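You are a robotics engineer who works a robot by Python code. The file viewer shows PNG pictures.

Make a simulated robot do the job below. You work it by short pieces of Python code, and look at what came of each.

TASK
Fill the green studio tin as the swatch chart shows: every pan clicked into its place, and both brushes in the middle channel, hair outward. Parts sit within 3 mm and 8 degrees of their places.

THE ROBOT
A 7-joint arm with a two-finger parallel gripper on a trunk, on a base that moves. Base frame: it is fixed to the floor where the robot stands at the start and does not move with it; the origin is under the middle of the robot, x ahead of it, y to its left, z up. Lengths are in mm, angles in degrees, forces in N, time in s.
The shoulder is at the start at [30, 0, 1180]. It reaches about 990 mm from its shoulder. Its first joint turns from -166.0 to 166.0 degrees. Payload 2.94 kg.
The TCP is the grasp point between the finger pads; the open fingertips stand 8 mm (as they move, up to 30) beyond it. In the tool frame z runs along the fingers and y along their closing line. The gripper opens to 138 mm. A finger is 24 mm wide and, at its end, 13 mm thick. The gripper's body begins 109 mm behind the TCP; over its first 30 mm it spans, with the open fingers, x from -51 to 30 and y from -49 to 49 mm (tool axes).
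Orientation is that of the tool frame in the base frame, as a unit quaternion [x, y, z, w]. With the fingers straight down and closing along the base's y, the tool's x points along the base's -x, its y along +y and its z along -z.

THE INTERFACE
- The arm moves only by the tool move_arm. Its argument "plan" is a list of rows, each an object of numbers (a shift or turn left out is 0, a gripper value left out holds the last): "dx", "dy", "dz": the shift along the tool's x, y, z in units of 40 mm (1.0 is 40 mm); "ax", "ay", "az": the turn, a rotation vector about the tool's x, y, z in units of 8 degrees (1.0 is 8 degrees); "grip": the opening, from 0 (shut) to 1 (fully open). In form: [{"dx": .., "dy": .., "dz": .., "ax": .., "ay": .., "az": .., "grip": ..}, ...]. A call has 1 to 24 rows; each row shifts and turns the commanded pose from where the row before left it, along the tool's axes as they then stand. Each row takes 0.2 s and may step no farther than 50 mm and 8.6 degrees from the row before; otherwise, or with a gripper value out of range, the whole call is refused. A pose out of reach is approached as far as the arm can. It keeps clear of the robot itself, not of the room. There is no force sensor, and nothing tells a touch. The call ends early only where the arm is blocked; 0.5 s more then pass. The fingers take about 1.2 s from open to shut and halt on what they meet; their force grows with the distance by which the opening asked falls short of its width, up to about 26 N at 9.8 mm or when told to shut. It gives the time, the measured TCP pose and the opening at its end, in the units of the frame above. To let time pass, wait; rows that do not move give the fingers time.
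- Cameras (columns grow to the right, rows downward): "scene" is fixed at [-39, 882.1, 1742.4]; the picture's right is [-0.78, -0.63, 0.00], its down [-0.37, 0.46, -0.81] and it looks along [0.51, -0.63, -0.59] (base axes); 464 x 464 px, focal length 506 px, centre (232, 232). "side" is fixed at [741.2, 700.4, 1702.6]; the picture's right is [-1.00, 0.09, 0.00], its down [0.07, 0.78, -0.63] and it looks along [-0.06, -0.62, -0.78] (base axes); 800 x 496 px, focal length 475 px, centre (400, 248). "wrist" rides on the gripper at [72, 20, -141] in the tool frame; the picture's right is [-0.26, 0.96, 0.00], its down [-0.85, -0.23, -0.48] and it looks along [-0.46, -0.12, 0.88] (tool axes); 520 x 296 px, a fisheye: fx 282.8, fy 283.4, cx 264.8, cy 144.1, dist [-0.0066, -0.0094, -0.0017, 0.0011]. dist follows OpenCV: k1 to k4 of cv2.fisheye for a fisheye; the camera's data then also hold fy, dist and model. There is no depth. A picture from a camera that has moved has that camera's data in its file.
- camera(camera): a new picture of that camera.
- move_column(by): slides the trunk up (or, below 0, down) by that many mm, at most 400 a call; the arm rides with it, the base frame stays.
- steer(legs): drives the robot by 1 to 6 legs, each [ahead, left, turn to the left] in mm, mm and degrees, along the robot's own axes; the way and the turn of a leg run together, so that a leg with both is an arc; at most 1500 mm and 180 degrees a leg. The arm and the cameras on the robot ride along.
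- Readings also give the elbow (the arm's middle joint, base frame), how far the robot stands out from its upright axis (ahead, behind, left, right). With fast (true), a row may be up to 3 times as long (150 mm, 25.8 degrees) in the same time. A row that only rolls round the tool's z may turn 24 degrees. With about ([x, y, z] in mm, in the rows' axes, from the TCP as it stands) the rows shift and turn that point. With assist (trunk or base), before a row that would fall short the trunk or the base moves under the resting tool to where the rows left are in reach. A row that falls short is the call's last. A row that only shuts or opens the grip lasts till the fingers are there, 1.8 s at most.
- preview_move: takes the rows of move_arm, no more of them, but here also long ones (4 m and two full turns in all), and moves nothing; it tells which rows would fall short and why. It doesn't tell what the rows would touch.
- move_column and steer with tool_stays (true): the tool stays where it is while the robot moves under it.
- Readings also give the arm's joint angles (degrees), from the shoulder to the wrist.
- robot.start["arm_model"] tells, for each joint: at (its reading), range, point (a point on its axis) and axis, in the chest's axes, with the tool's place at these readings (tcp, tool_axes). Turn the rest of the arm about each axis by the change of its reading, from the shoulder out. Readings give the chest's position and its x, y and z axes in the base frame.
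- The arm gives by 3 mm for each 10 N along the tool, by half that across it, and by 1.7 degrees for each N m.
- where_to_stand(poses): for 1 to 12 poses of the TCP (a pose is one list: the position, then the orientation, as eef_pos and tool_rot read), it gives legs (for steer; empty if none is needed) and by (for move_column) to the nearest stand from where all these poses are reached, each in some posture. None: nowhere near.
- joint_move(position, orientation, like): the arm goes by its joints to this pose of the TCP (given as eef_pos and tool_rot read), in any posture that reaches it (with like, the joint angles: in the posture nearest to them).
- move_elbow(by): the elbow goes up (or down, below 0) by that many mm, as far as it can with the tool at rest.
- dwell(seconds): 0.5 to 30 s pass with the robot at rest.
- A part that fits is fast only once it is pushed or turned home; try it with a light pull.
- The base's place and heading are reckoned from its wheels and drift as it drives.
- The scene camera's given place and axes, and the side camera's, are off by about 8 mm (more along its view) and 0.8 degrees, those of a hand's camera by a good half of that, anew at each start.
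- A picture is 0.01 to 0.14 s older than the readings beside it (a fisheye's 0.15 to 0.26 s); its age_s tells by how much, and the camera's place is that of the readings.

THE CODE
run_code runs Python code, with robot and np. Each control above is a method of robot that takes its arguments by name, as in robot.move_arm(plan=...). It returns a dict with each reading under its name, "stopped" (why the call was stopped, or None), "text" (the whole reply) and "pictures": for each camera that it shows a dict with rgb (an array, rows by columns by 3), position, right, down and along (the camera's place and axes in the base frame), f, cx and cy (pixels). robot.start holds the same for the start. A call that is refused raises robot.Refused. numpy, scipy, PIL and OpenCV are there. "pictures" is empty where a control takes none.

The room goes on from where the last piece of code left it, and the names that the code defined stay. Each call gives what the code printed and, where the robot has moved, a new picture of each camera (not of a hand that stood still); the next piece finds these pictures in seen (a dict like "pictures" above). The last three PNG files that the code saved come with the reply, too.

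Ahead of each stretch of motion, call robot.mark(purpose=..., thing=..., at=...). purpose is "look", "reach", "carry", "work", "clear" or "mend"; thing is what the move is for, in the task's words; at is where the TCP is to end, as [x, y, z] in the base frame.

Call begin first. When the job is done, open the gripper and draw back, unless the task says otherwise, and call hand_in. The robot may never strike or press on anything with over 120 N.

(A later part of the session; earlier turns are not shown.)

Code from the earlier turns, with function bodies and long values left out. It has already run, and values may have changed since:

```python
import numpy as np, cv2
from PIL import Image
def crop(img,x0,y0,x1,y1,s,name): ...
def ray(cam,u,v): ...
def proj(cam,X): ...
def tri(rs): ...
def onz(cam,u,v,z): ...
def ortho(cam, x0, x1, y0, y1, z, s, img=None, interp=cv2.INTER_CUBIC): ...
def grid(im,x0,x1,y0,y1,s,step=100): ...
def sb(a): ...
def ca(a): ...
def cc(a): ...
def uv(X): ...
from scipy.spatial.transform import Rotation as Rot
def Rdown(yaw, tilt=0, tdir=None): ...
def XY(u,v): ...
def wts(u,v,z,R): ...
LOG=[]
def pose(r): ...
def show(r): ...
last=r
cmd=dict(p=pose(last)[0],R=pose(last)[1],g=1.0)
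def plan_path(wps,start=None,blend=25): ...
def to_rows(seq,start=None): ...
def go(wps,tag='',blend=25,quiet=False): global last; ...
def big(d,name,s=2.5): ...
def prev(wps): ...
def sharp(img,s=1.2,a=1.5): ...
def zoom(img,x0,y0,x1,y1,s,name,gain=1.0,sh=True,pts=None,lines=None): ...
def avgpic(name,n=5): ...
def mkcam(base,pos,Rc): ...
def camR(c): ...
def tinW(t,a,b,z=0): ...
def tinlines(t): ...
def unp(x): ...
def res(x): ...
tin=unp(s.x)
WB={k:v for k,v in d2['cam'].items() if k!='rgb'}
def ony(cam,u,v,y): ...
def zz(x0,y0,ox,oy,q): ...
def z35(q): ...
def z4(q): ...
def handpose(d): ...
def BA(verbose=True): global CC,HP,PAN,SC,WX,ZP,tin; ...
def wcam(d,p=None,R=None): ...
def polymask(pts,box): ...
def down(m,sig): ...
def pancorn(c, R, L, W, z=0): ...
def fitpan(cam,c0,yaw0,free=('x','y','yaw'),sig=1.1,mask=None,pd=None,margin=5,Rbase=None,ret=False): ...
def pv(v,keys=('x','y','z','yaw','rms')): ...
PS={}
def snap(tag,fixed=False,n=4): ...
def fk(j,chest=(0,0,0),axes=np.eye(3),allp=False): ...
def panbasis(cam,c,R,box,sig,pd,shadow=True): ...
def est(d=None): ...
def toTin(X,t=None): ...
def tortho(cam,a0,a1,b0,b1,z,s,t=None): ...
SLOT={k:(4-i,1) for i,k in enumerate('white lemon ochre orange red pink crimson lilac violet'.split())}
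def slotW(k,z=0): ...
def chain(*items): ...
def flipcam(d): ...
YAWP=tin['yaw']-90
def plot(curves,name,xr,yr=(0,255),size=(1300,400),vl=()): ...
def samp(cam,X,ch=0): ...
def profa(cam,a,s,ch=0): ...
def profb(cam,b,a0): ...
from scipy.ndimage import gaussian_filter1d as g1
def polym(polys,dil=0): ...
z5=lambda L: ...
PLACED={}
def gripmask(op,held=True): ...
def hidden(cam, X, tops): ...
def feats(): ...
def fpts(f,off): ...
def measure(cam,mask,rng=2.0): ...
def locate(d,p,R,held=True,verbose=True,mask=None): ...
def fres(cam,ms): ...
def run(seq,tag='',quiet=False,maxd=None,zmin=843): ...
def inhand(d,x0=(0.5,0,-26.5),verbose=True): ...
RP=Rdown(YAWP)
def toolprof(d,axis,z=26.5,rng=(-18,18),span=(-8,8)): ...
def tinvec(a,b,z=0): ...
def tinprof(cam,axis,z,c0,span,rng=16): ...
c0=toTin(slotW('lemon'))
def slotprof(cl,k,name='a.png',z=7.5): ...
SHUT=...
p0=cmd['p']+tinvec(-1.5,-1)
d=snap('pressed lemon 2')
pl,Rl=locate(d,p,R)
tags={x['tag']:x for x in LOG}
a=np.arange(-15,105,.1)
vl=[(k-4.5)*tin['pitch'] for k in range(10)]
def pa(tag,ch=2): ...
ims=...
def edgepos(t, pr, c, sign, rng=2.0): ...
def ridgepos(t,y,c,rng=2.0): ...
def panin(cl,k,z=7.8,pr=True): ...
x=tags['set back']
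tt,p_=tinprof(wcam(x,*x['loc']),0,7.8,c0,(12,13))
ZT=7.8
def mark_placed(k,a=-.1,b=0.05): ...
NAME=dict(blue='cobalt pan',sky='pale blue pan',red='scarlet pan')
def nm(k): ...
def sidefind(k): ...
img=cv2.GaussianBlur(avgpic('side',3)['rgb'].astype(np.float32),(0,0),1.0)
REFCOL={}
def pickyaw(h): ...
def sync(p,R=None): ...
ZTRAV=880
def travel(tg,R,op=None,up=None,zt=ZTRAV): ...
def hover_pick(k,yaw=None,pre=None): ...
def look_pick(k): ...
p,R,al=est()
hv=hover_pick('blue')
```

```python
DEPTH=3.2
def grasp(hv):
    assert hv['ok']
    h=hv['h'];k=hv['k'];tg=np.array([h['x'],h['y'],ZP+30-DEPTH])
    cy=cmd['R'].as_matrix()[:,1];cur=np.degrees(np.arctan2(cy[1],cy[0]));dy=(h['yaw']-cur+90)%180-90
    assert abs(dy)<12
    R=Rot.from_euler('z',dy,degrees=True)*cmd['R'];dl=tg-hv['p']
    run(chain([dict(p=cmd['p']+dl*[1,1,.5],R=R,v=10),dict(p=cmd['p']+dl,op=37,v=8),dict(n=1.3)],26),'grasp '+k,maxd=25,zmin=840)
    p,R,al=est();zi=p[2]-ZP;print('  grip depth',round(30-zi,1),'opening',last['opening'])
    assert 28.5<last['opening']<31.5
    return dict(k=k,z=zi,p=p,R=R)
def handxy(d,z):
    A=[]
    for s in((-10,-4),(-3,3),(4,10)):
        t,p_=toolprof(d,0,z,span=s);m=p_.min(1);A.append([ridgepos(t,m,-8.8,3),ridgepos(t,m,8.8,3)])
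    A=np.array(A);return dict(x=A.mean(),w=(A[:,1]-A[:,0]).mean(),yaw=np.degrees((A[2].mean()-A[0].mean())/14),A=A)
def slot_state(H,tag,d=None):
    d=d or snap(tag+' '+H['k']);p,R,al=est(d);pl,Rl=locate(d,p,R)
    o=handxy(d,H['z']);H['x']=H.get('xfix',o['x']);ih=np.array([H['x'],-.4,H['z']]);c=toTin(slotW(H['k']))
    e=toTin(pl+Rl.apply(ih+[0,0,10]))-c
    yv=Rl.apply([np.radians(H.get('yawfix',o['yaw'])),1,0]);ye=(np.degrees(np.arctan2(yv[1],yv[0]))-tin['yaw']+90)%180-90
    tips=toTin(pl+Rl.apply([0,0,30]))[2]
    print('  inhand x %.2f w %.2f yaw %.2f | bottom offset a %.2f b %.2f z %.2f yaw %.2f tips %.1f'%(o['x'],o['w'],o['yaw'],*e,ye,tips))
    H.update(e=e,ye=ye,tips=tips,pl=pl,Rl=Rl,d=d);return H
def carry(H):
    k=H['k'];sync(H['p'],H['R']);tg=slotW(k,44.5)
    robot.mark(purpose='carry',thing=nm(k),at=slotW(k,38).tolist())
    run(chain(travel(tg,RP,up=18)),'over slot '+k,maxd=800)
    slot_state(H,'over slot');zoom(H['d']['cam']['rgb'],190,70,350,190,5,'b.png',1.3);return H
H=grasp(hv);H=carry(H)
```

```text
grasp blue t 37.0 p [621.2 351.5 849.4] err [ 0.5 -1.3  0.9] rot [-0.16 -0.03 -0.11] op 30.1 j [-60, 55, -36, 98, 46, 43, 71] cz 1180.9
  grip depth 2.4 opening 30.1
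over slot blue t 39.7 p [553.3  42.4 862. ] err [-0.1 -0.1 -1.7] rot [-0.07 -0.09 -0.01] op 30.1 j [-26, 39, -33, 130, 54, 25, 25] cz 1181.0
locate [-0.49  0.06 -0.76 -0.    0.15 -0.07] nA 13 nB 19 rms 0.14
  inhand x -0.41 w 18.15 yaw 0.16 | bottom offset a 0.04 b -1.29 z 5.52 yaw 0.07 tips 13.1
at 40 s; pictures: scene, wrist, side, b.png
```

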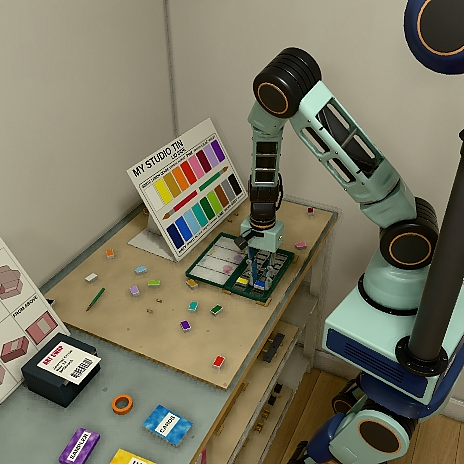

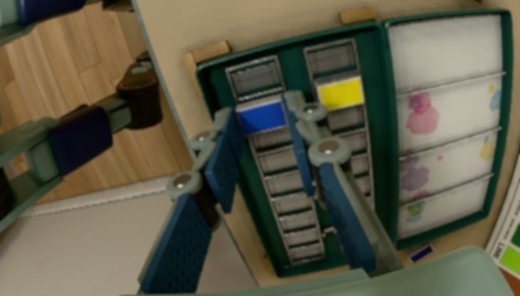

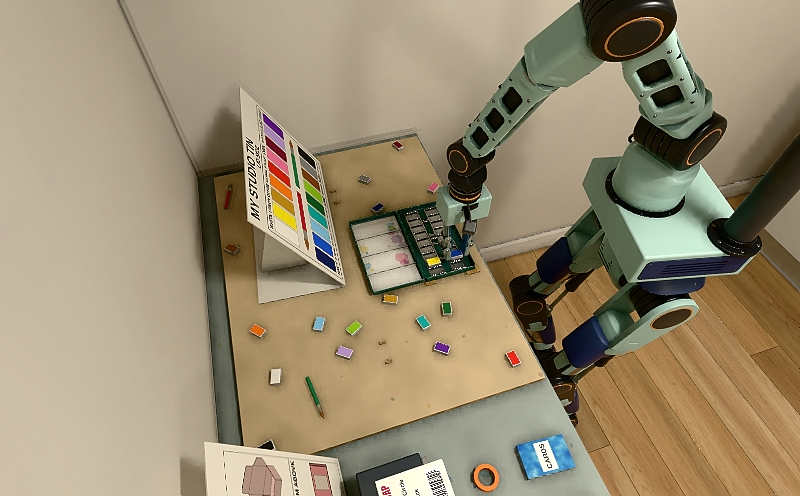

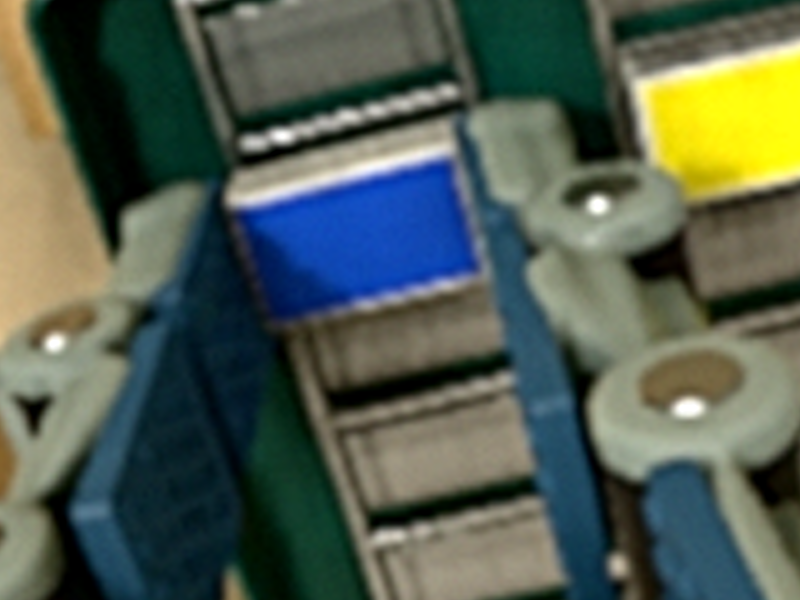

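```python
def handxy(d,z):
    A=[];E=[]
    for s in((-10,-4),(-3,3),(4,10)):
        t,p_=toolprof(d,0,z,span=s);m=p_.min(1);A.append([ridgepos(t,m,-8.8,3),ridgepos(t,m,8.8,3)])
        mid=p_[abs(t)<4].mean(0)
        # paint edges by half-way point of the darkest channel
        ch=int(np.argmin(mid));y=p_[:,ch];e=[]
        for sg,r_ in zip((-1,1),A[-1]):
            w=(t*sg>r_*sg-4)&(t*sg<r_*sg);dy=sg*g1(y,2,order=1);j=np.where(w)[0][np.argmax(dy[w])];e.append(t[j])
        E.append(e)
    A=np.array(A);E=np.array(E)
    return dict(x=E.mean(),xr=A.mean(),w=(E[:,1]-E[:,0]).mean(),wr=(A[:,1]-A[:,0]).mean(),yaw=np.degrees((A[2].mean()+E[2].mean()-A[0].mean()-E[0].mean())/28))
print({a:round(float(b),2) for a,b in handxy(H['d'],H['z']).items()})
print({a:round(float(b),2) for a,b in handxy(tags['hover slot lemon'],26.8).items()})
x=tags['pressed lemon 2'];pl_,Rl_=x['loc'];X=Rl_.inv().apply(slotW('lemon',ZT)-pl_);print(X,{a:round(float(b),2) for a,b in handxy(x,X[2]).items()})
def lower(H,tips=7.9,gain=1.0):
    e=H['e'];dl=tinvec(-e[0]*gain,-e[1]*gain,tips-H['tips']);R=cmd['R']
    if abs(H['ye'])>.5: R=Rot.from_euler('z',-H['ye'],degrees=True)*R
    assert np.linalg.norm(dl)<14 and abs(H['ye'])<6
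    run(chain([dict(p=cmd['p']+dl*[1,1,.5],R=R,v=5),dict(p=cmd['p']+dl,v=5),dict(n=1.5)]),'lower '+H['k'],maxd=14)
    slot_state(H,'low');zoom(H['d']['cam']['rgb'],190,70,350,190,5,'b.png',1.3);return H
slot_state(H,'',H['d'])
H=lower(H)
```

```text
{'x': -0.37, 'xr': -0.41, 'w': 15.73, 'wr': 18.15, 'yaw': 0.18}
{'x': 0.9, 'xr': 0.9, 'w': 15.53, 'wr': 17.9, 'yaw': -0.11}
[ 0.92295997  0.38937651 37.8287642 ] {'x': 0.77, 'xr': 0.78, 'w': 14.93, 'wr': 17.49, 'yaw': 0.07}
locate [-0.49  0.06 -0.76 -0.    0.15 -0.07] nA 13 nB 19 rms 0.14
  inhand x -0.37 w 15.73 yaw 0.18 | bottom offset a 0.08 b -1.29 z 5.52 yaw 0.09 tips 13.1
lower blue t 40.5 p [553.8  42.6 857.5] err [-0.9 -0.1 -1. ] rot [-0.07 -0.09 -0.01] op 30.1 j [-25, 40, -32, 130, 55, 25, 25] cz 1181.0
locate [-0.03  0.14 -0.87  0.03  0.11 -0.08] nA 12 nB 19 rms 0.14
  inhand x -0.35 w 15.70 yaw 0.10 | bottom offset a 0.54 b 0.30 z 0.34 yaw 0.01 tips 7.9
at 41 s; pictures: scene, wrist, side, b.png
```

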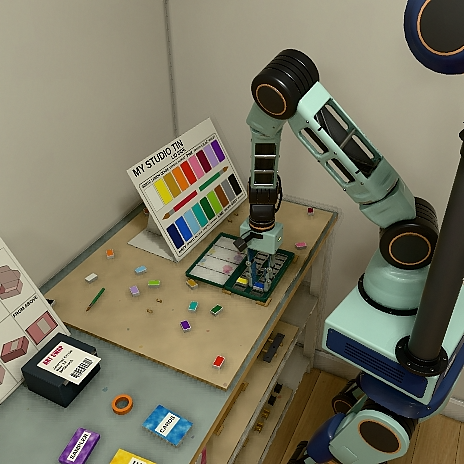

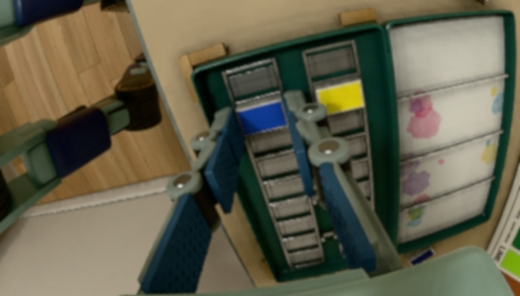

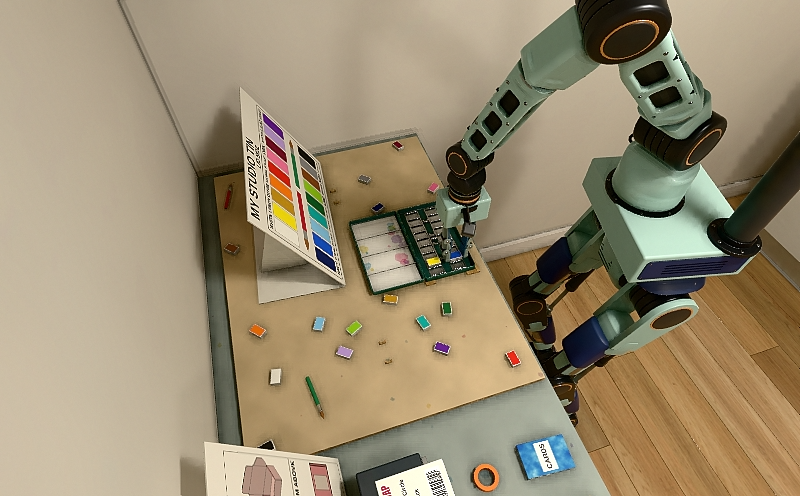

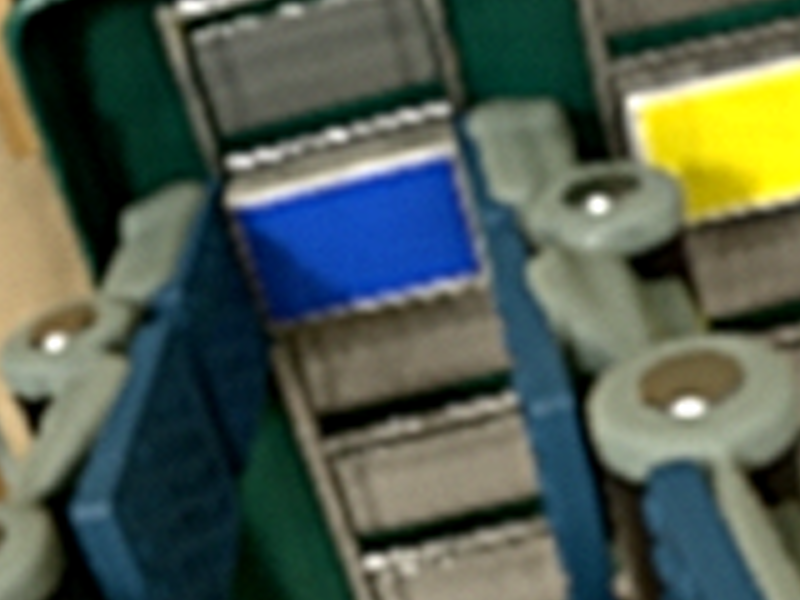

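```python
def release(H,op=35):
    k=H['k'];robot.mark(purpose='work',thing=nm(k),at=slotW(k,36).tolist())
    run(chain(op,[dict(n=.8),dict(p=cmd['p']+[0,0,6],v=6),dict(n=1.5)]),'release '+k,maxd=8)
    return seat_state(H,'released')
def seat_state(H,tag):
    k=H['k'];d=snap(tag+' '+k);p,R,al=est(d);pl,Rl=locate(d,p,R);cl=wcam(d,pl,Rl);H.update(pl=pl,Rl=Rl,d=d,o=panin(cl,k),cl=cl)
    print('  hand',(toTin(pl)-toTin(slotW(k))).round(2));zoom(d['cam']['rgb'],190,70,350,190,5,'b.png',1.3);return H
H=release(H)
```

```text
release blue t 41.9 p [553.9  42.9 863.9] err [-0.8  0.2 -0.6] rot [-0.07 -0.09 -0.01] op 34.5 j [-26, 39, -34, 130, 53, 26, 26] cz 1181.0
locate [ 0.14  0.03 -2.    0.    0.11 -0.11] nA 12 nB 18 rms 0.14
blue {'a': 0.22, 'wa': 17.72, 'yaw': 0.36, 'b': -0.1, 'wb': 29.0}
  hand [ 1.17  0.98 43.33]
at 42 s; pictures: scene, wrist, side, b.png
```

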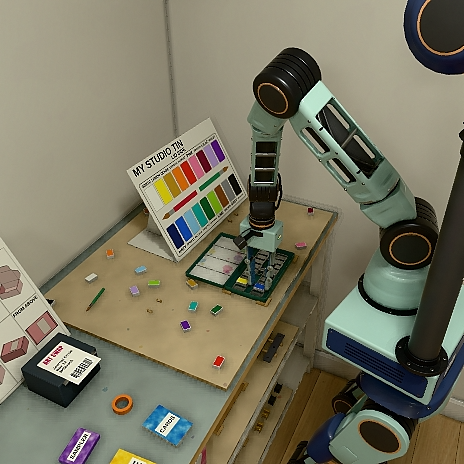

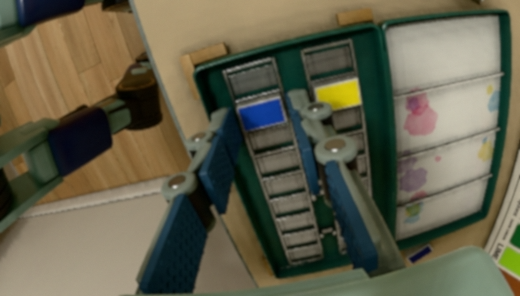

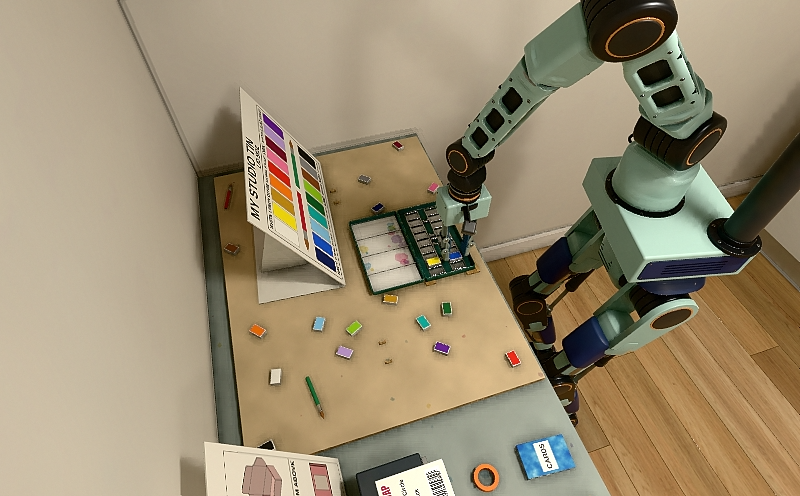

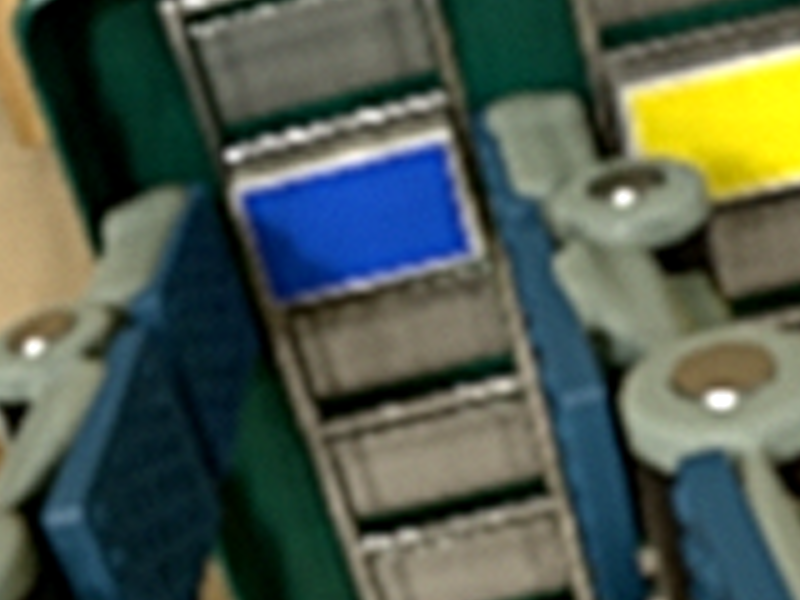

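```python
def press(H,over=6.5,drag=(0,0)):
    k=H['k'];e=toTin(H['pl'])-toTin(slotW(k));p0=cmd['p']+tinvec(-e[0],-e[1]);dz=e[2]-36.0
    assert 3<dz<14 and np.hypot(e[0],e[1])<14
    dr=tinvec(*drag)
    if any(drag): w=[dict(p=p0+[0,0,-dz+3.5],v=6),dict(p=p0+[0,0,-dz+1.2],v=3),dict(p=p0+dr+[0,0,-dz-.5],v=2),dict(p=p0+dr+[0,0,-dz-over],v=5),dict(n=1.2)]
    else: w=[dict(p=p0+[0,0,-dz+1],v=7),dict(p=p0+[0,0,-dz-over],v=5),dict(n=1.2)]
    run(chain(0,w),'press '+k,maxd=26,zmin=840)
    d=snap('press '+k,n=2);p,R,al=est(d);pl,Rl=locate(d,p,R,mask=SHUT,verbose=False);z=toTin(pl)[2];print('  pressed to hand z %.1f (seat 36.0)'%z)
    robot.mark(purpose='clear',thing=nm(k),at=slotW(k,48).tolist())
    run(chain([dict(p=cmd['p']+[0,0,over+9],v=14),dict(p=cmd['p']+[0,0,over+13],op=41,n=1.2),dict(n=1.6)]),'lift '+k,maxd=26,zmin=840)
    H['zpress']=z
    return seat_state(H,'pressed')
H=press(H)
```

```text
press blue t 43.5 p [553.8  42.2 854.9] err [-0.2  0.8  4.3] rot [ 0.02 -0.16 -0.17] op 0.0 j [-24, 40, -32, 130, 55, 24, 24] cz 1179.7
  pressed to hand z 35.9 (seat 36.0)
lift blue t 44.6 p [552.7  41.8 869.5] err [-1.3  0.4 -0.6] rot [ 0.11 -0.23 -0.01] op 40.1 j [-27, 38, -36, 130, 54, 27, 25] cz 1179.8
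locate [ 0.62 -0.02 -0.42  0.07  0.08 -0.11] nA 14 nB 19 rms 0.13
blue {'a': -0.05, 'wa': 17.72, 'yaw': -0.07, 'b': 0.12, 'wb': 28.89}
  hand [-0.46 -0.28 50.06]
at 45 s; pictures: scene, wrist, side, b.png
```

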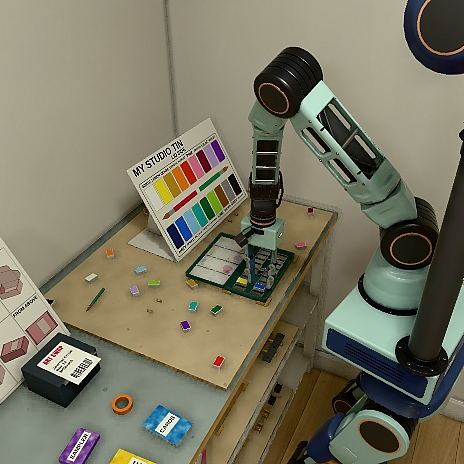

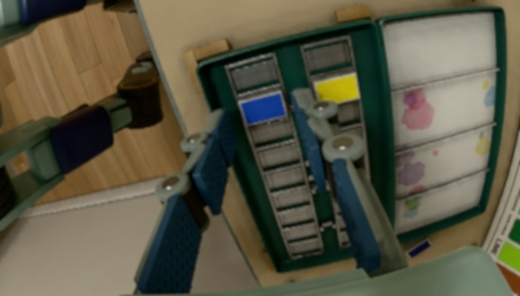

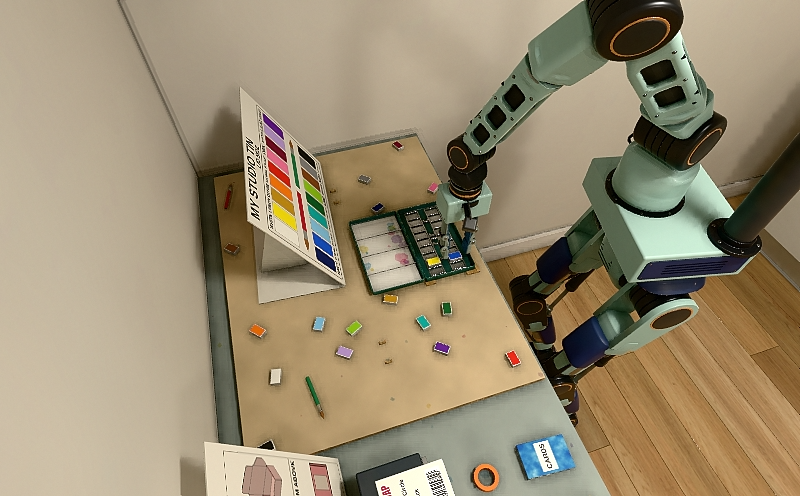

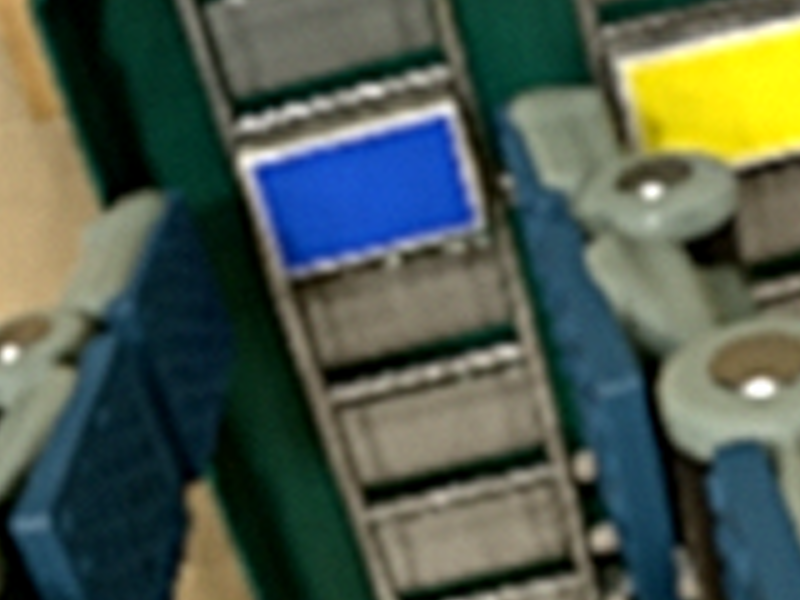

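```python
mark_placed('blue');STAT=[]
AIM=np.array([.2,.25])
def lower(H,tips=7.9,gain=1.0):
    e=H['e'][:2]-AIM;dl=tinvec(-e[0]*gain,-e[1]*gain,tips-H['tips']);R=cmd['R']
    if abs(H['ye'])>.5: R=Rot.from_euler('z',-H['ye'],degrees=True)*R
    assert np.linalg.norm(dl)<14 and abs(H['ye'])<6
    w=[dict(p=cmd['p']+dl*[1,1,.5],R=R,v=5),dict(p=cmd['p']+dl,v=5),dict(n=1.5)] if abs(dl[2])>2 else [dict(p=cmd['p']+dl,R=R,v=5,n=1),dict(n=1)]
    run(chain(w),'lower '+H['k'],maxd=14)
    slot_state(H,'low');zoom(H['d']['cam']['rgb'],190,70,350,190,5,'b.png',1.3);return H
def good(H): 
    e=H['e'][:2]-AIM;return abs(e[0])<.62 and abs(e[1])<.62 and abs(H['ye'])<1.2 and H['tips']<9.6
def inslot(o): return abs(o['a']+.1)<.62 and abs(o['b']-.1)<.7 and o['wa']>17.15 and abs(o['yaw'])<2.2
def snapped(o): return abs(o['a']+.1)<.22 and abs(o['b']-.1)<.22 and abs(o['yaw'])<.5
def place(H):
    H=lower(H)
    for i in range(3):
        if good(H): break
        H=lower(H,tips=min(max(H['tips'],7.9),8.6))
    assert good(H),'not aligned'
    e=H['e'].copy();H=release(H);o1=H['o'];STAT.append((H['k'],e,o1))
    assert inslot(o1),'not in slot'
    return finish(H)
def finish(H,**kw):
    H=press(H,**kw);print('SNAPPED' if snapped(H['o']) else 'CHECK',H['k'])
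    if abs(H['zpress']-36)<.9: mark_placed(H['k'])
    return H
def do(k,yaw=None):
    global H,hv
    p,R,al=est();sync(p,R)
    hv=hover_pick(k,yaw);H=grasp(hv);H=carry(H);H=place(H)
do('ochre')
```

```text
side ochre {'x': 710.56, 'y': 143.52, 'z': 821.77, 'yaw': -13.56, 'rms': 19.3} cost 0.001 moved [-0. -0. -0.]
hover ochre t 46.5 p [710.3 143.4 861.7] err [-0.3 -0.1 -0.1] rot [ 0.02  0.16 -0.09] op 40.1 j [-39, 58, -43, 96, 51, 48, 76] cz 1179.9
wrist ochre {'x': 710.24, 'y': 143.52, 'z': 821.77, 'yaw': -13.65, 'rms': 4.52} zfree 824.0 vs side [-0.3  0.  -0.1] off [-0.6  0.9 -0.4]
grasp ochre t 47.5 p [715.8 143.3 856.6] err [5.  0.7 7.6] rot [-0.5  -1.41  0.41] op 26.8 j [-39, 58, -43, 97, 52, 46, 75] cz 1180.1
  grip depth -4.5 opening 26.8
Traceback (most recent call last):
  File "code51", line 32, in <module>
    do('ochre')
    ~~^^^^^^^^^
  File "code51", line 31, in do
    hv=hover_pick(k,yaw);H=grasp(hv);H=carry(H);H=place(H)
                           ~~~~~^^^^
  File "code47", line 11, in grasp
    assert 28.5<last['opening']<31.5
           ^^^^^^^^^^^^^^^^^^^^^^^^^
AssertionError
at 48 s; pictures: scene, wrist, side, a.png
```

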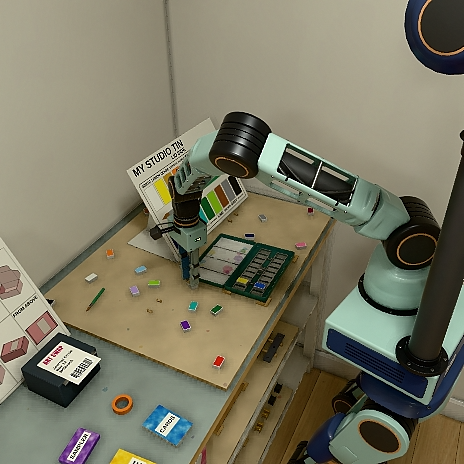

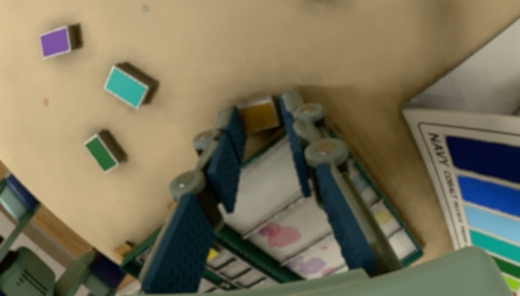

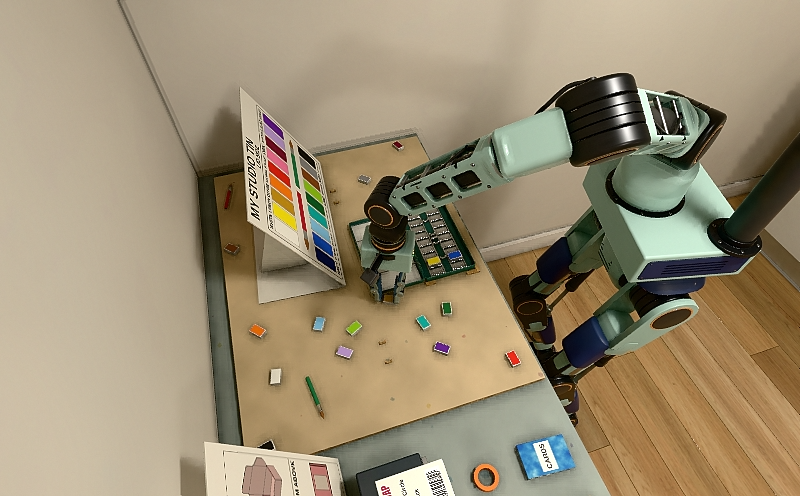

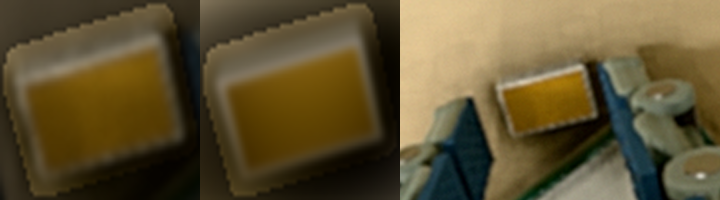

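```python
k='ochre';print(toTin([PS[k]['x'],PS[k]['y'],ZP]))
robot.mark(purpose='mend',thing='ochre pan',at=[712,149,849])
xo=cmd['R'].apply([6,0,0]);p0=cmd['p'].copy()
run(chain([dict(p=p0+[0,0,13],v=12),dict(p=p0+xo+[0,0,13],op=35,v=6),dict(n=1.6)]),'off lid',maxd=20)
hv=look_pick(k);d=LOG[-1];c=wcam(d,hv['p'],hv['R'])
def fingerfoot(p,R,op,z=30):
    return [p+R.apply([[-12,s*op/2,z],[12,s*op/2,z],[12,s*(op/2+13),z],[-12,s*(op/2+13),z],[-12,s*op/2,z]]) for s in(-1,1)]
h=hv['h'];tg=np.array([h['x'],h['y'],ZP+26.8])+xo
F=fingerfoot(tg,hv['R'],35);print([np.round([toTin(q) for q in f_[:4]],1).tolist() for f_ in F])
im=np.clip(tortho(c,80,170,100,200,7,8)*1.5,0,255).astype(np.uint8)
for f_ in F:
    q=np.array([toTin(x) for x in f_]);cv2.polylines(im,[np.stack([(170-q[:,0])*8,(200-q[:,1])*8],1).astype(np.int32)],False,(255,0,0),1)
Image.fromarray(im).save('b.png')
```

```text
[130.21700778 149.26903702   2.59557775]
off lid t 48.4 p [713.  148.4 859.8] err [ 0.7 -0.1 -2.2] rot [-0.23  0.11  0.16] op 35.0 j [-40, 58, -44, 96, 52, 49, 76] cz 1179.6
wrist ochre {'x': 710.36, 'y': 144.47, 'z': 821.77, 'yaw': -12.97, 'rms': 4.44} zfree 825.4 vs side [-0.2  0.9  0.6] off [ 0.2  0.7 -1.7]
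[[[133.4, 130.8, -0.5], [154.9, 141.3, -0.6], [160.6, 129.7, -0.6], [139.1, 119.1, -0.5]], [[118.0, 162.3, -0.6], [139.6, 172.8, -0.7], [133.9, 184.5, -0.7], [112.4, 174.0, -0.6]]]
at 48 s; pictures: scene, wrist, side, a.png, b.png
```

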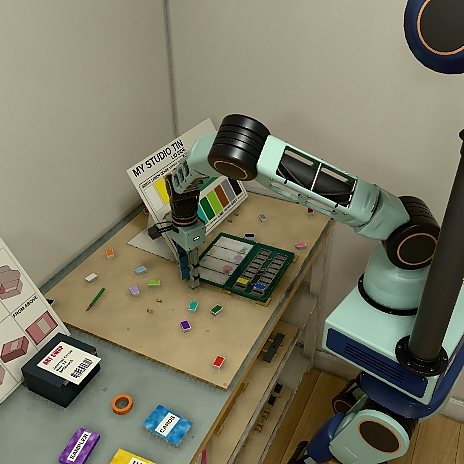

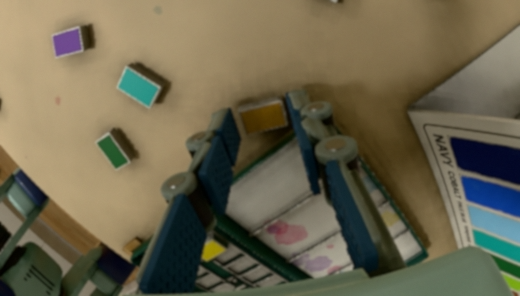

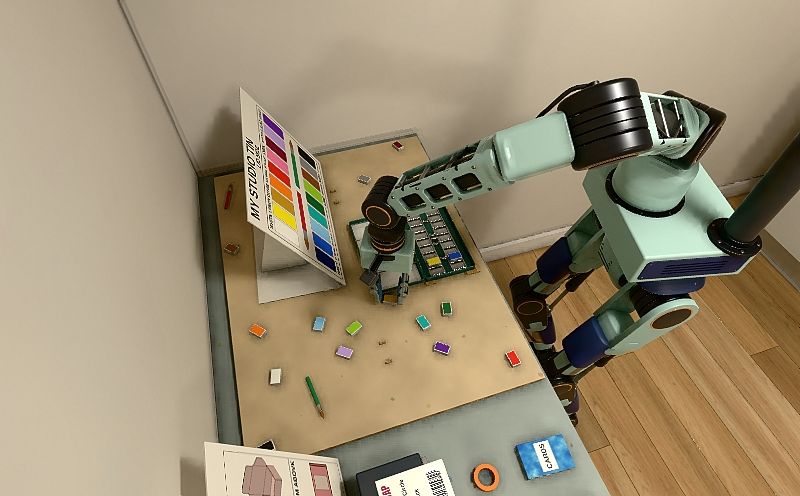

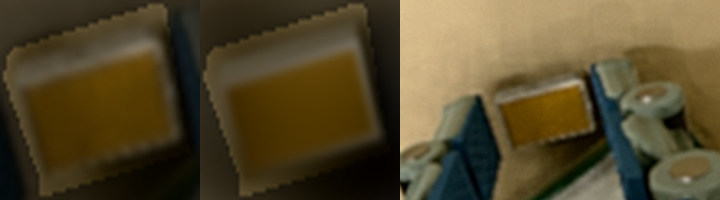

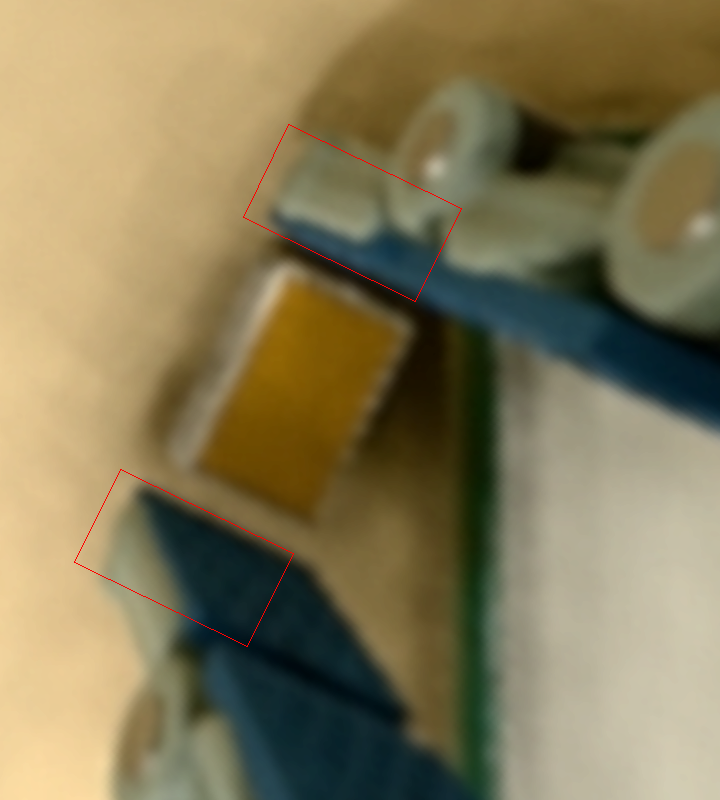

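```python
TAKEN={'lemon','blue'}
def clearance(tg,R,op,k):
    pts=np.vstack(fingerfoot(tg,R,op));q=np.array([toTin(x) for x in pts])
    dt=np.min(np.maximum.reduce([abs(q[:,0])-109,-60-q[:,1],q[:,1]-185]))
    dp=min([np.linalg.norm(pts[:,:2]-[v['x'],v['y']],axis=1).min()-18 for n,v in PS.items() if n not in TAKEN and n!=k and n in SLOT]+[99])
    return dt,dp
def grasp(hv,xoff=0,op=37):
    assert hv['ok']
    h=hv['h'];k=hv['k']
    cy=cmd['R'].as_matrix()[:,1];cur=np.degrees(np.arctan2(cy[1],cy[0]));dy=(h['yaw']-cur+90)%180-90
    assert abs(dy)<12
    R=Rot.from_euler('z',dy,degrees=True)*cmd['R'];tg=np.array([h['x'],h['y'],ZP+30-DEPTH])+R.apply([xoff,0,0]);dl=tg-hv['p']
    cl_=clearance(tg,R,max(op,last['opening']),k);assert min(cl_)>2,cl_
    run(chain([dict(p=cmd['p']+dl*[1,1,.4],R=R,v=10),dict(p=cmd['p']+dl,op=op,v=8),dict(n=1.3)],26),'grasp '+k,maxd=25,zmin=840)
    p,R,al=est();zi=p[2]-ZP;print('  grip depth',round(30-zi,1),'opening',last['opening'])
    assert 28.5<last['opening']<31.5
    TAKEN.add(k)
    return dict(k=k,z=zi,p=p,R=R,x0=-xoff)
def handxy(d,z,x0=0):
    A=[];E=[]
    for s in((-10,-4),(-3,3),(4,10)):
        t,p_=toolprof(d,0,z,rng=(x0-18,x0+18),span=s);t=t-x0;m=p_.min(1);A.append([ridgepos(t,m,-8.8,3),ridgepos(t,m,8.8,3)])
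        ch=int(np.argmin(p_[abs(t)<4].mean(0)));y=p_[:,ch];e=[]
        for sg,r_ in zip((-1,1),A[-1]):
            w=(t*sg>r_*sg-4)&(t*sg<r_*sg);dy=sg*g1(y,2,order=1);j=np.where(w)[0][np.argmax(dy[w])];e.append(t[j])
        E.append(e)
    A=np.array(A);E=np.array(E)
    return dict(x=x0+(E.mean()+A.mean())/2,w=(E[:,1]-E[:,0]).mean(),wr=(A[:,1]-A[:,0]).mean(),yaw=np.degrees((A[2].mean()+E[2].mean()-A[0].mean()-E[0].mean())/28))
def slot_state(H,tag,d=None):
    d=d or snap(tag+' '+H['k']);p,R,al=est(d);pl,Rl=locate(d,p,R,mask=heldmask(d,H))
    o=handxy(d,H['z'],H['x0']);H['x']=H.get('xfix',o['x']);ih=np.array([H['x'],-.4,H['z']]);c=toTin(slotW(H['k']))
    e=toTin(pl+Rl.apply(ih+[0,0,10]))-c
    yv=Rl.apply([np.radians(H.get('yawfix',o['yaw'])),1,0]);ye=(np.degrees(np.arctan2(yv[1],yv[0]))-tin['yaw']+90)%180-90
    tips=toTin(pl+Rl.apply([0,0,30]))[2]
    print('  inhand x %.2f w %.2f/%.2f yaw %.2f | bottom offset a %.2f b %.2f z %.2f yaw %.2f tips %.1f'%(o['x'],o['w'],o['wr'],o['yaw'],*e,ye,tips))
    H.update(e=e,ye=ye,tips=tips,pl=pl,Rl=Rl,d=d);return H
def heldmask(d,H):
    tc_=mkcam(WB,*WX);q=proj(tc_,[[H['x0']+sx*10.5,sy*15,H['z']+dz] for sx in(-1,1) for sy in(-1,1) for dz in(0,10)])
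    return gripmask(d['op'],False)|polym([cv2.convexHull(q.astype(np.float32))[:,0]],2)
def carry(H):
    k=H['k'];sync(H['p'],H['R']);tg=slotW(k,44.5)-RP.apply([H['x0'],-.4,0])
    robot.mark(purpose='carry',thing=nm(k),at=slotW(k,38).tolist())
    run(chain(travel(tg,RP,up=18)),'over slot '+k,maxd=800)
    slot_state(H,'over slot');zoom(H['d']['cam']['rgb'],190,70,350,190,5,'b.png',1.3);return H
def place(H,tips=8.2):
    H=lower(H,tips)
    for i in range(3):
        if good(H): break
        H=lower(H,tips=min(max(H['tips'],tips),9))
    assert good(H),'not aligned'
    e=H['e'].copy();H=release(H);o1=H['o'];STAT.append((H['k'],e,o1))
    assert inslot(o1),'not in slot'
    return finish(H)
robot.mark(purpose='reach',thing='ochre pan',at=[712,149,849])
H=grasp(hv,xoff=6,op=35);H=carry(H);H=place(H,8.6)
```

```text
grasp ochre t 49.6 p [712.3 147.7 848.7] err [ 0.8 -1.9 -1.5] rot [-0.12  0.34  0.06] op 29.8 j [-39, 60, -43, 96, 53, 48, 75] cz 1179.6
  grip depth 3.5 opening 29.8
over slot ochre t 51.6 p [608.1  38.7 863. ] err [ 0.1  0.3 -0.7] rot [-0.39 -0.12 -0.17] op 29.8 j [-27, 44, -36, 120, 50, 32, 31] cz 1179.6
locate [ 0.08  0.24  0.27  0.05 -0.07 -0.01] nA 13 nB 21 rms 0.2
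  inhand x -6.33 w 15.67/17.86 yaw -0.03 | bottom offset a 0.95 b 0.64 z 7.75 yaw -0.09 tips 14.2
lower ochre t 52.3 p [608.5  37.2 859.3] err [ 0.7 -0.4  1.2] rot [-0.23 -0.11 -0.17] op 29.8 j [-26, 45, -36, 120, 51, 32, 30] cz 1180.0
locate [ 0.55  1.2  -0.22  0.01 -0.03 -0.  ] nA 13 nB 21 rms 0.19
  inhand x -6.30 w 15.63/17.80 yaw -0.35 | bottom offset a -0.19 b 0.64 z 3.45 yaw -0.48 tips 9.9
lower ochre t 52.8 p [607.1  37.  858.1] err [-0.2 -0.8  0.9] rot [-0.23 -0.11 -0.17] op 29.8 j [-26, 45, -36, 120, 51, 32, 30] cz 1180.1
locate [ 0.48  0.08 -0.87  0.06 -0.04  0.03] nA 13 nB 21 rms 0.21
  inhand x -6.31 w 15.60/17.78 yaw -0.22 | bottom offset a -0.43 b -0.28 z 1.88 yaw -0.35 tips 8.3
lower ochre t 53.3 p [606.7  37.5 858.2] err [-1.  -1.1  0.7] rot [-0.23 -0.11 -0.17] op 29.8 j [-26, 45, -36, 120, 51, 32, 30] cz 1180.1
locate [ 0.4  -0.04 -0.84  0.01 -0.09 -0.03] nA 13 nB 21 rms 0.2
  inhand x -6.30 w 15.63/17.76 yaw -0.22 | bottom offset a 0.08 b -0.62 z 1.92 yaw -0.43 tips 8.4
lower ochre t 53.8 p [608.8  39.5 857.3] err [ 0.3  0.6 -0.4] rot [-0.25  0.05 -0.17] op 29.8 j [-26, 45, -36, 120, 51, 32, 31] cz 1180.0
locate [-0.44 -0.19 -0.7   0.08 -0.06 -0.03] nA 13 nB 21 rms 0.19
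  inhand x -6.30 w 15.63/17.81 yaw -0.32 | bottom offset a 0.76 b -0.21 z 1.92 yaw -0.49 tips 8.4
release ochre t 55.4 p [607.7  38.3 864.4] err [-0.8 -0.6  0.7] rot [ 0.12 -0.39 -0.17] op 34.2 j [-26, 44, -36, 120, 51, 32, 30] cz 1180.0
locate [ 0.37  0.08 -1.77  0.09 -0.06 -0.01] nA 13 nB 22 rms 0.18
ochre {'a': -0.64, 'wa': 15.75, 'yaw': -1.45, 'b': -0.5, 'wb': 29.03}
  hand [ 6.68  1.04 43.24]
Traceback (most recent call last):
  File "code53", line 56, in <module>
    H=grasp(hv,xoff=6,op=35);H=carry(H);H=place(H,8.6)
                                          ~~~~~^^^^^^^
  File "code53", line 53, in place
    assert inslot(o1),'not in slot'
           ~~~~~~^^^^
AssertionError: not in slot
at 55 s; pictures: scene, wrist, side, b.png
```

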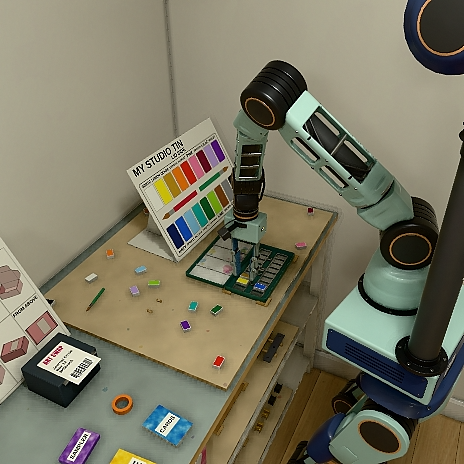

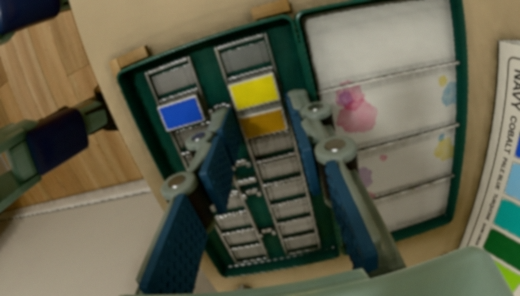

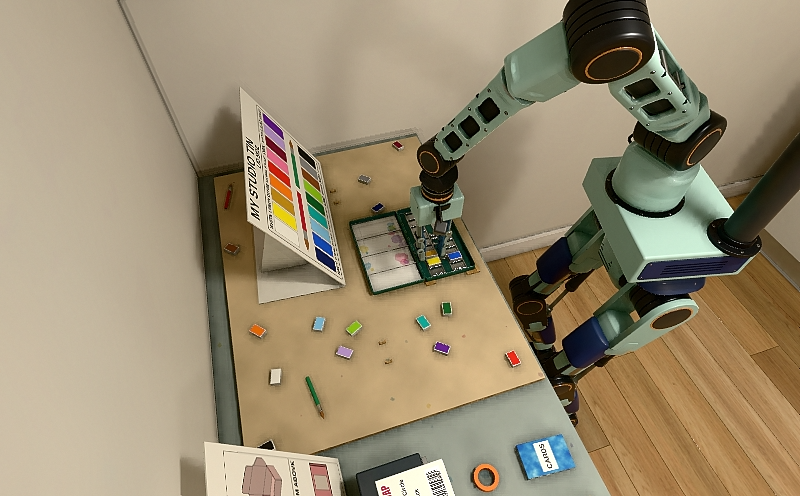

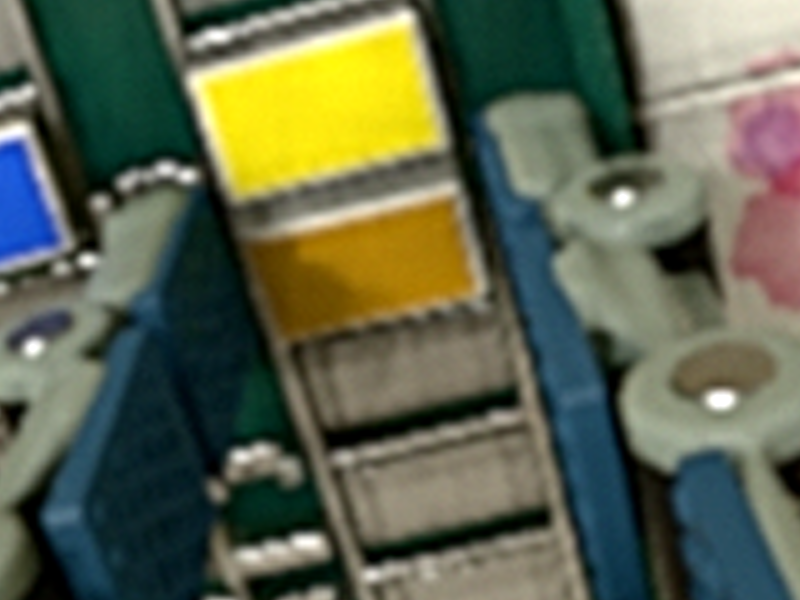

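```python
slotprof(H['cl'],'ochre','c.png')
H=finish(H,drag=(-1.8,.2))
```

```text
press ochre t 57.5 p [609.4  32.4 859.9] err [-0.2  2.   9.9] rot [ 0.7  -0.41 -0.08] op 0.0 j [-24, 45, -35, 119, 52, 32, 29] cz 1180.5
  pressed to hand z 39.4 (seat 36.0)
lift ochre t 58.4 p [609.   31.6 870.2] err [-0.6  1.2  0.7] rot [ 0.27 -0.22 -0.17] op 41.0 j [-26, 43, -37, 120, 50, 33, 30] cz 1179.4
locate [ 0.53 -0.87 -1.7  -0.01 -0.04 -0.02] nA 17 nB 25 rms 0.16
ochre {'a': -1.28, 'wa': 16.08, 'yaw': -1.0, 'b': -0.33, 'wb': 29.06}
  hand [-1.54  0.23 49.29]
CHECK ochre
at 58 s; pictures: scene, wrist, side, c.png, b.png
```

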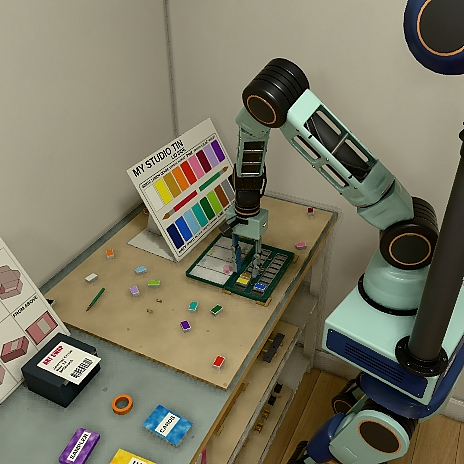

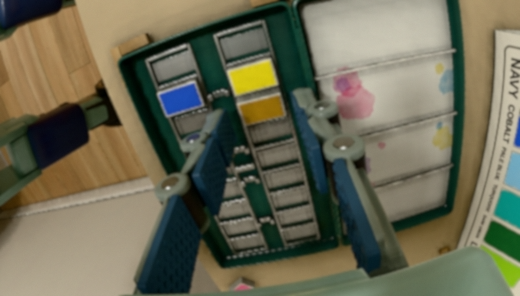

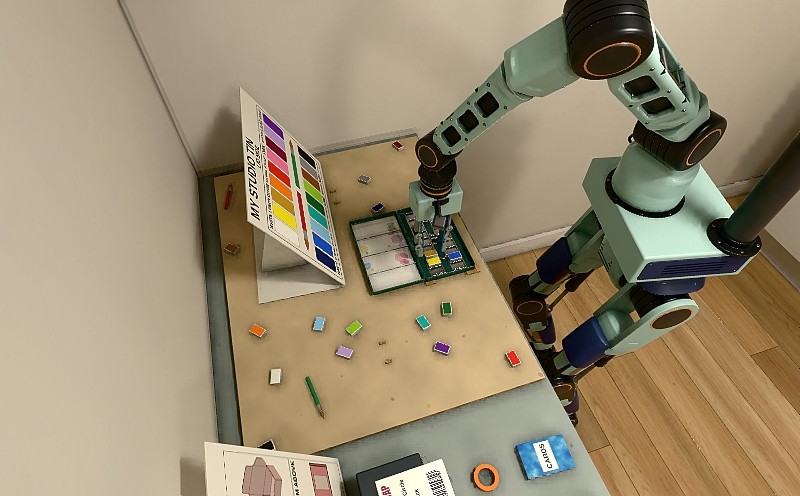

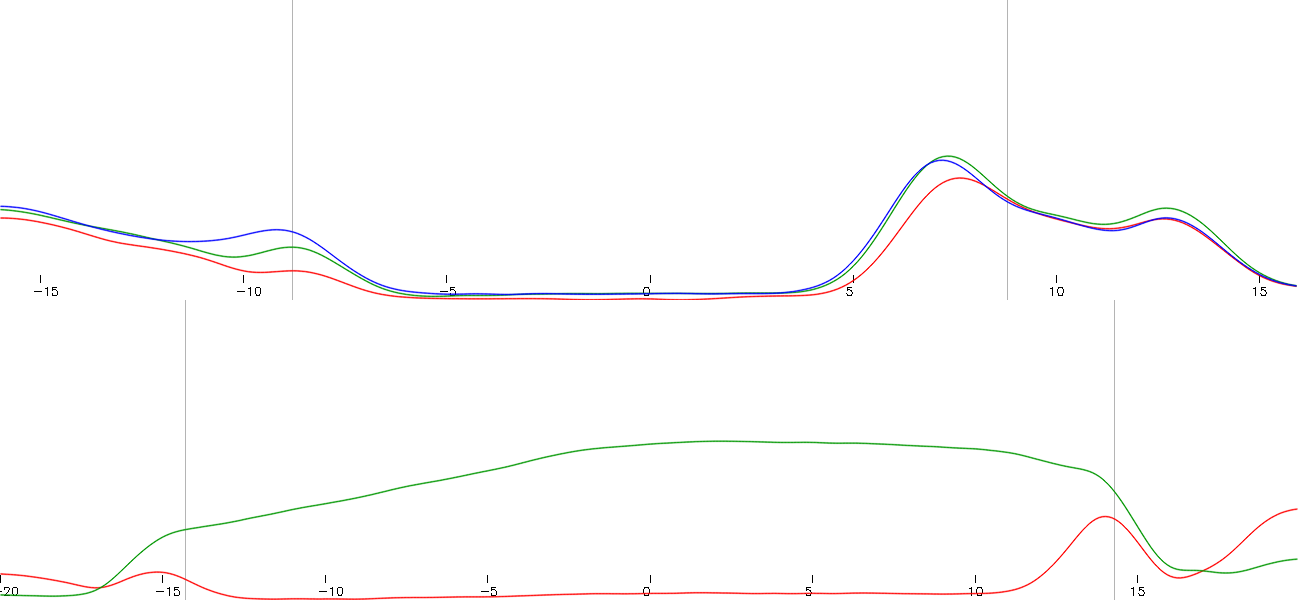

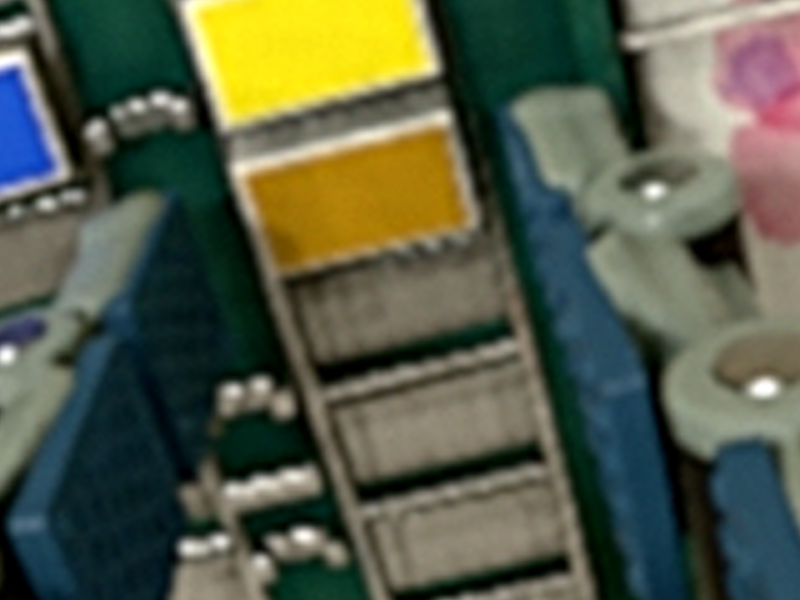

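```python
def press(H,over=6.5,drag=(0,0),zc=39.4):
    k=H['k'];e=toTin(H['pl'])-toTin(slotW(k));p0=cmd['p']+tinvec(-e[0],-e[1]);dz=e[2]-36.0
    assert 3<dz<16 and np.hypot(e[0],e[1])<14
    dr=tinvec(*drag);zz_=lambda z:np.array([0,0,z-e[2]])
    if any(drag): w=[dict(p=p0-dr*.6+zz_(zc+1.2),v=6),dict(p=p0+dr*.4+zz_(zc-2.0),v=2),dict(n=.6),dict(p=p0+dr*.3+zz_(36-over),v=5),dict(n=1.2)]
    else: w=[dict(p=p0+zz_(37),v=7),dict(p=p0+zz_(36-over),v=5),dict(n=1.2)]
    run(chain(0,w),'press '+k,maxd=26,zmin=840)
    d=snap('press '+k,n=2);p,R,al=est(d);pl,Rl=locate(d,p,R,mask=SHUT,verbose=False);z=toTin(pl)[2];print('  pressed to hand z %.1f (seat 36.0)'%z)
    robot.mark(purpose='clear',thing=nm(k),at=slotW(k,48).tolist())
    run(chain([dict(p=cmd['p']+[0,0,over+9],v=14),dict(p=cmd['p']+[0,0,over+13],op=41,n=1.2),dict(n=1.6)]),'lift '+k,maxd=26,zmin=840)
    H['zpress']=z
    return seat_state(H,'pressed')
robot.mark(purpose='mend',thing='ochre pan',at=slotW('ochre',36).tolist())
H=finish(H,drag=(-5,.5))
```

```text
press ochre t 60.8 p [609.1  29.6 855.6] err [-0.4 -0.8  5.9] rot [ 0.29 -0.38 -0.17] op 0.0 j [-24, 45, -35, 119, 51, 32, 29] cz 1180.0
  pressed to hand z 36.3 (seat 36.0)
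lift ochre t 61.7 p [608.5  30.3 870.3] err [-1.  -0.1  1.1] rot [ 0.    0.   -0.17] op 40.8 j [-26, 44, -38, 120, 50, 34, 30] cz 1178.2
locate [ 0.31  1.15 -1.31  0.01 -0.   -0.03] nA 17 nB 24 rms 0.17
ochre {'a': -0.07, 'wa': 17.57, 'yaw': 0.44, 'b': -0.05, 'wb': 28.74}
  hand [-0.92  0.14 49.12]
SNAPPED ochre
at 62 s; pictures: scene, wrist, side, b.png
```

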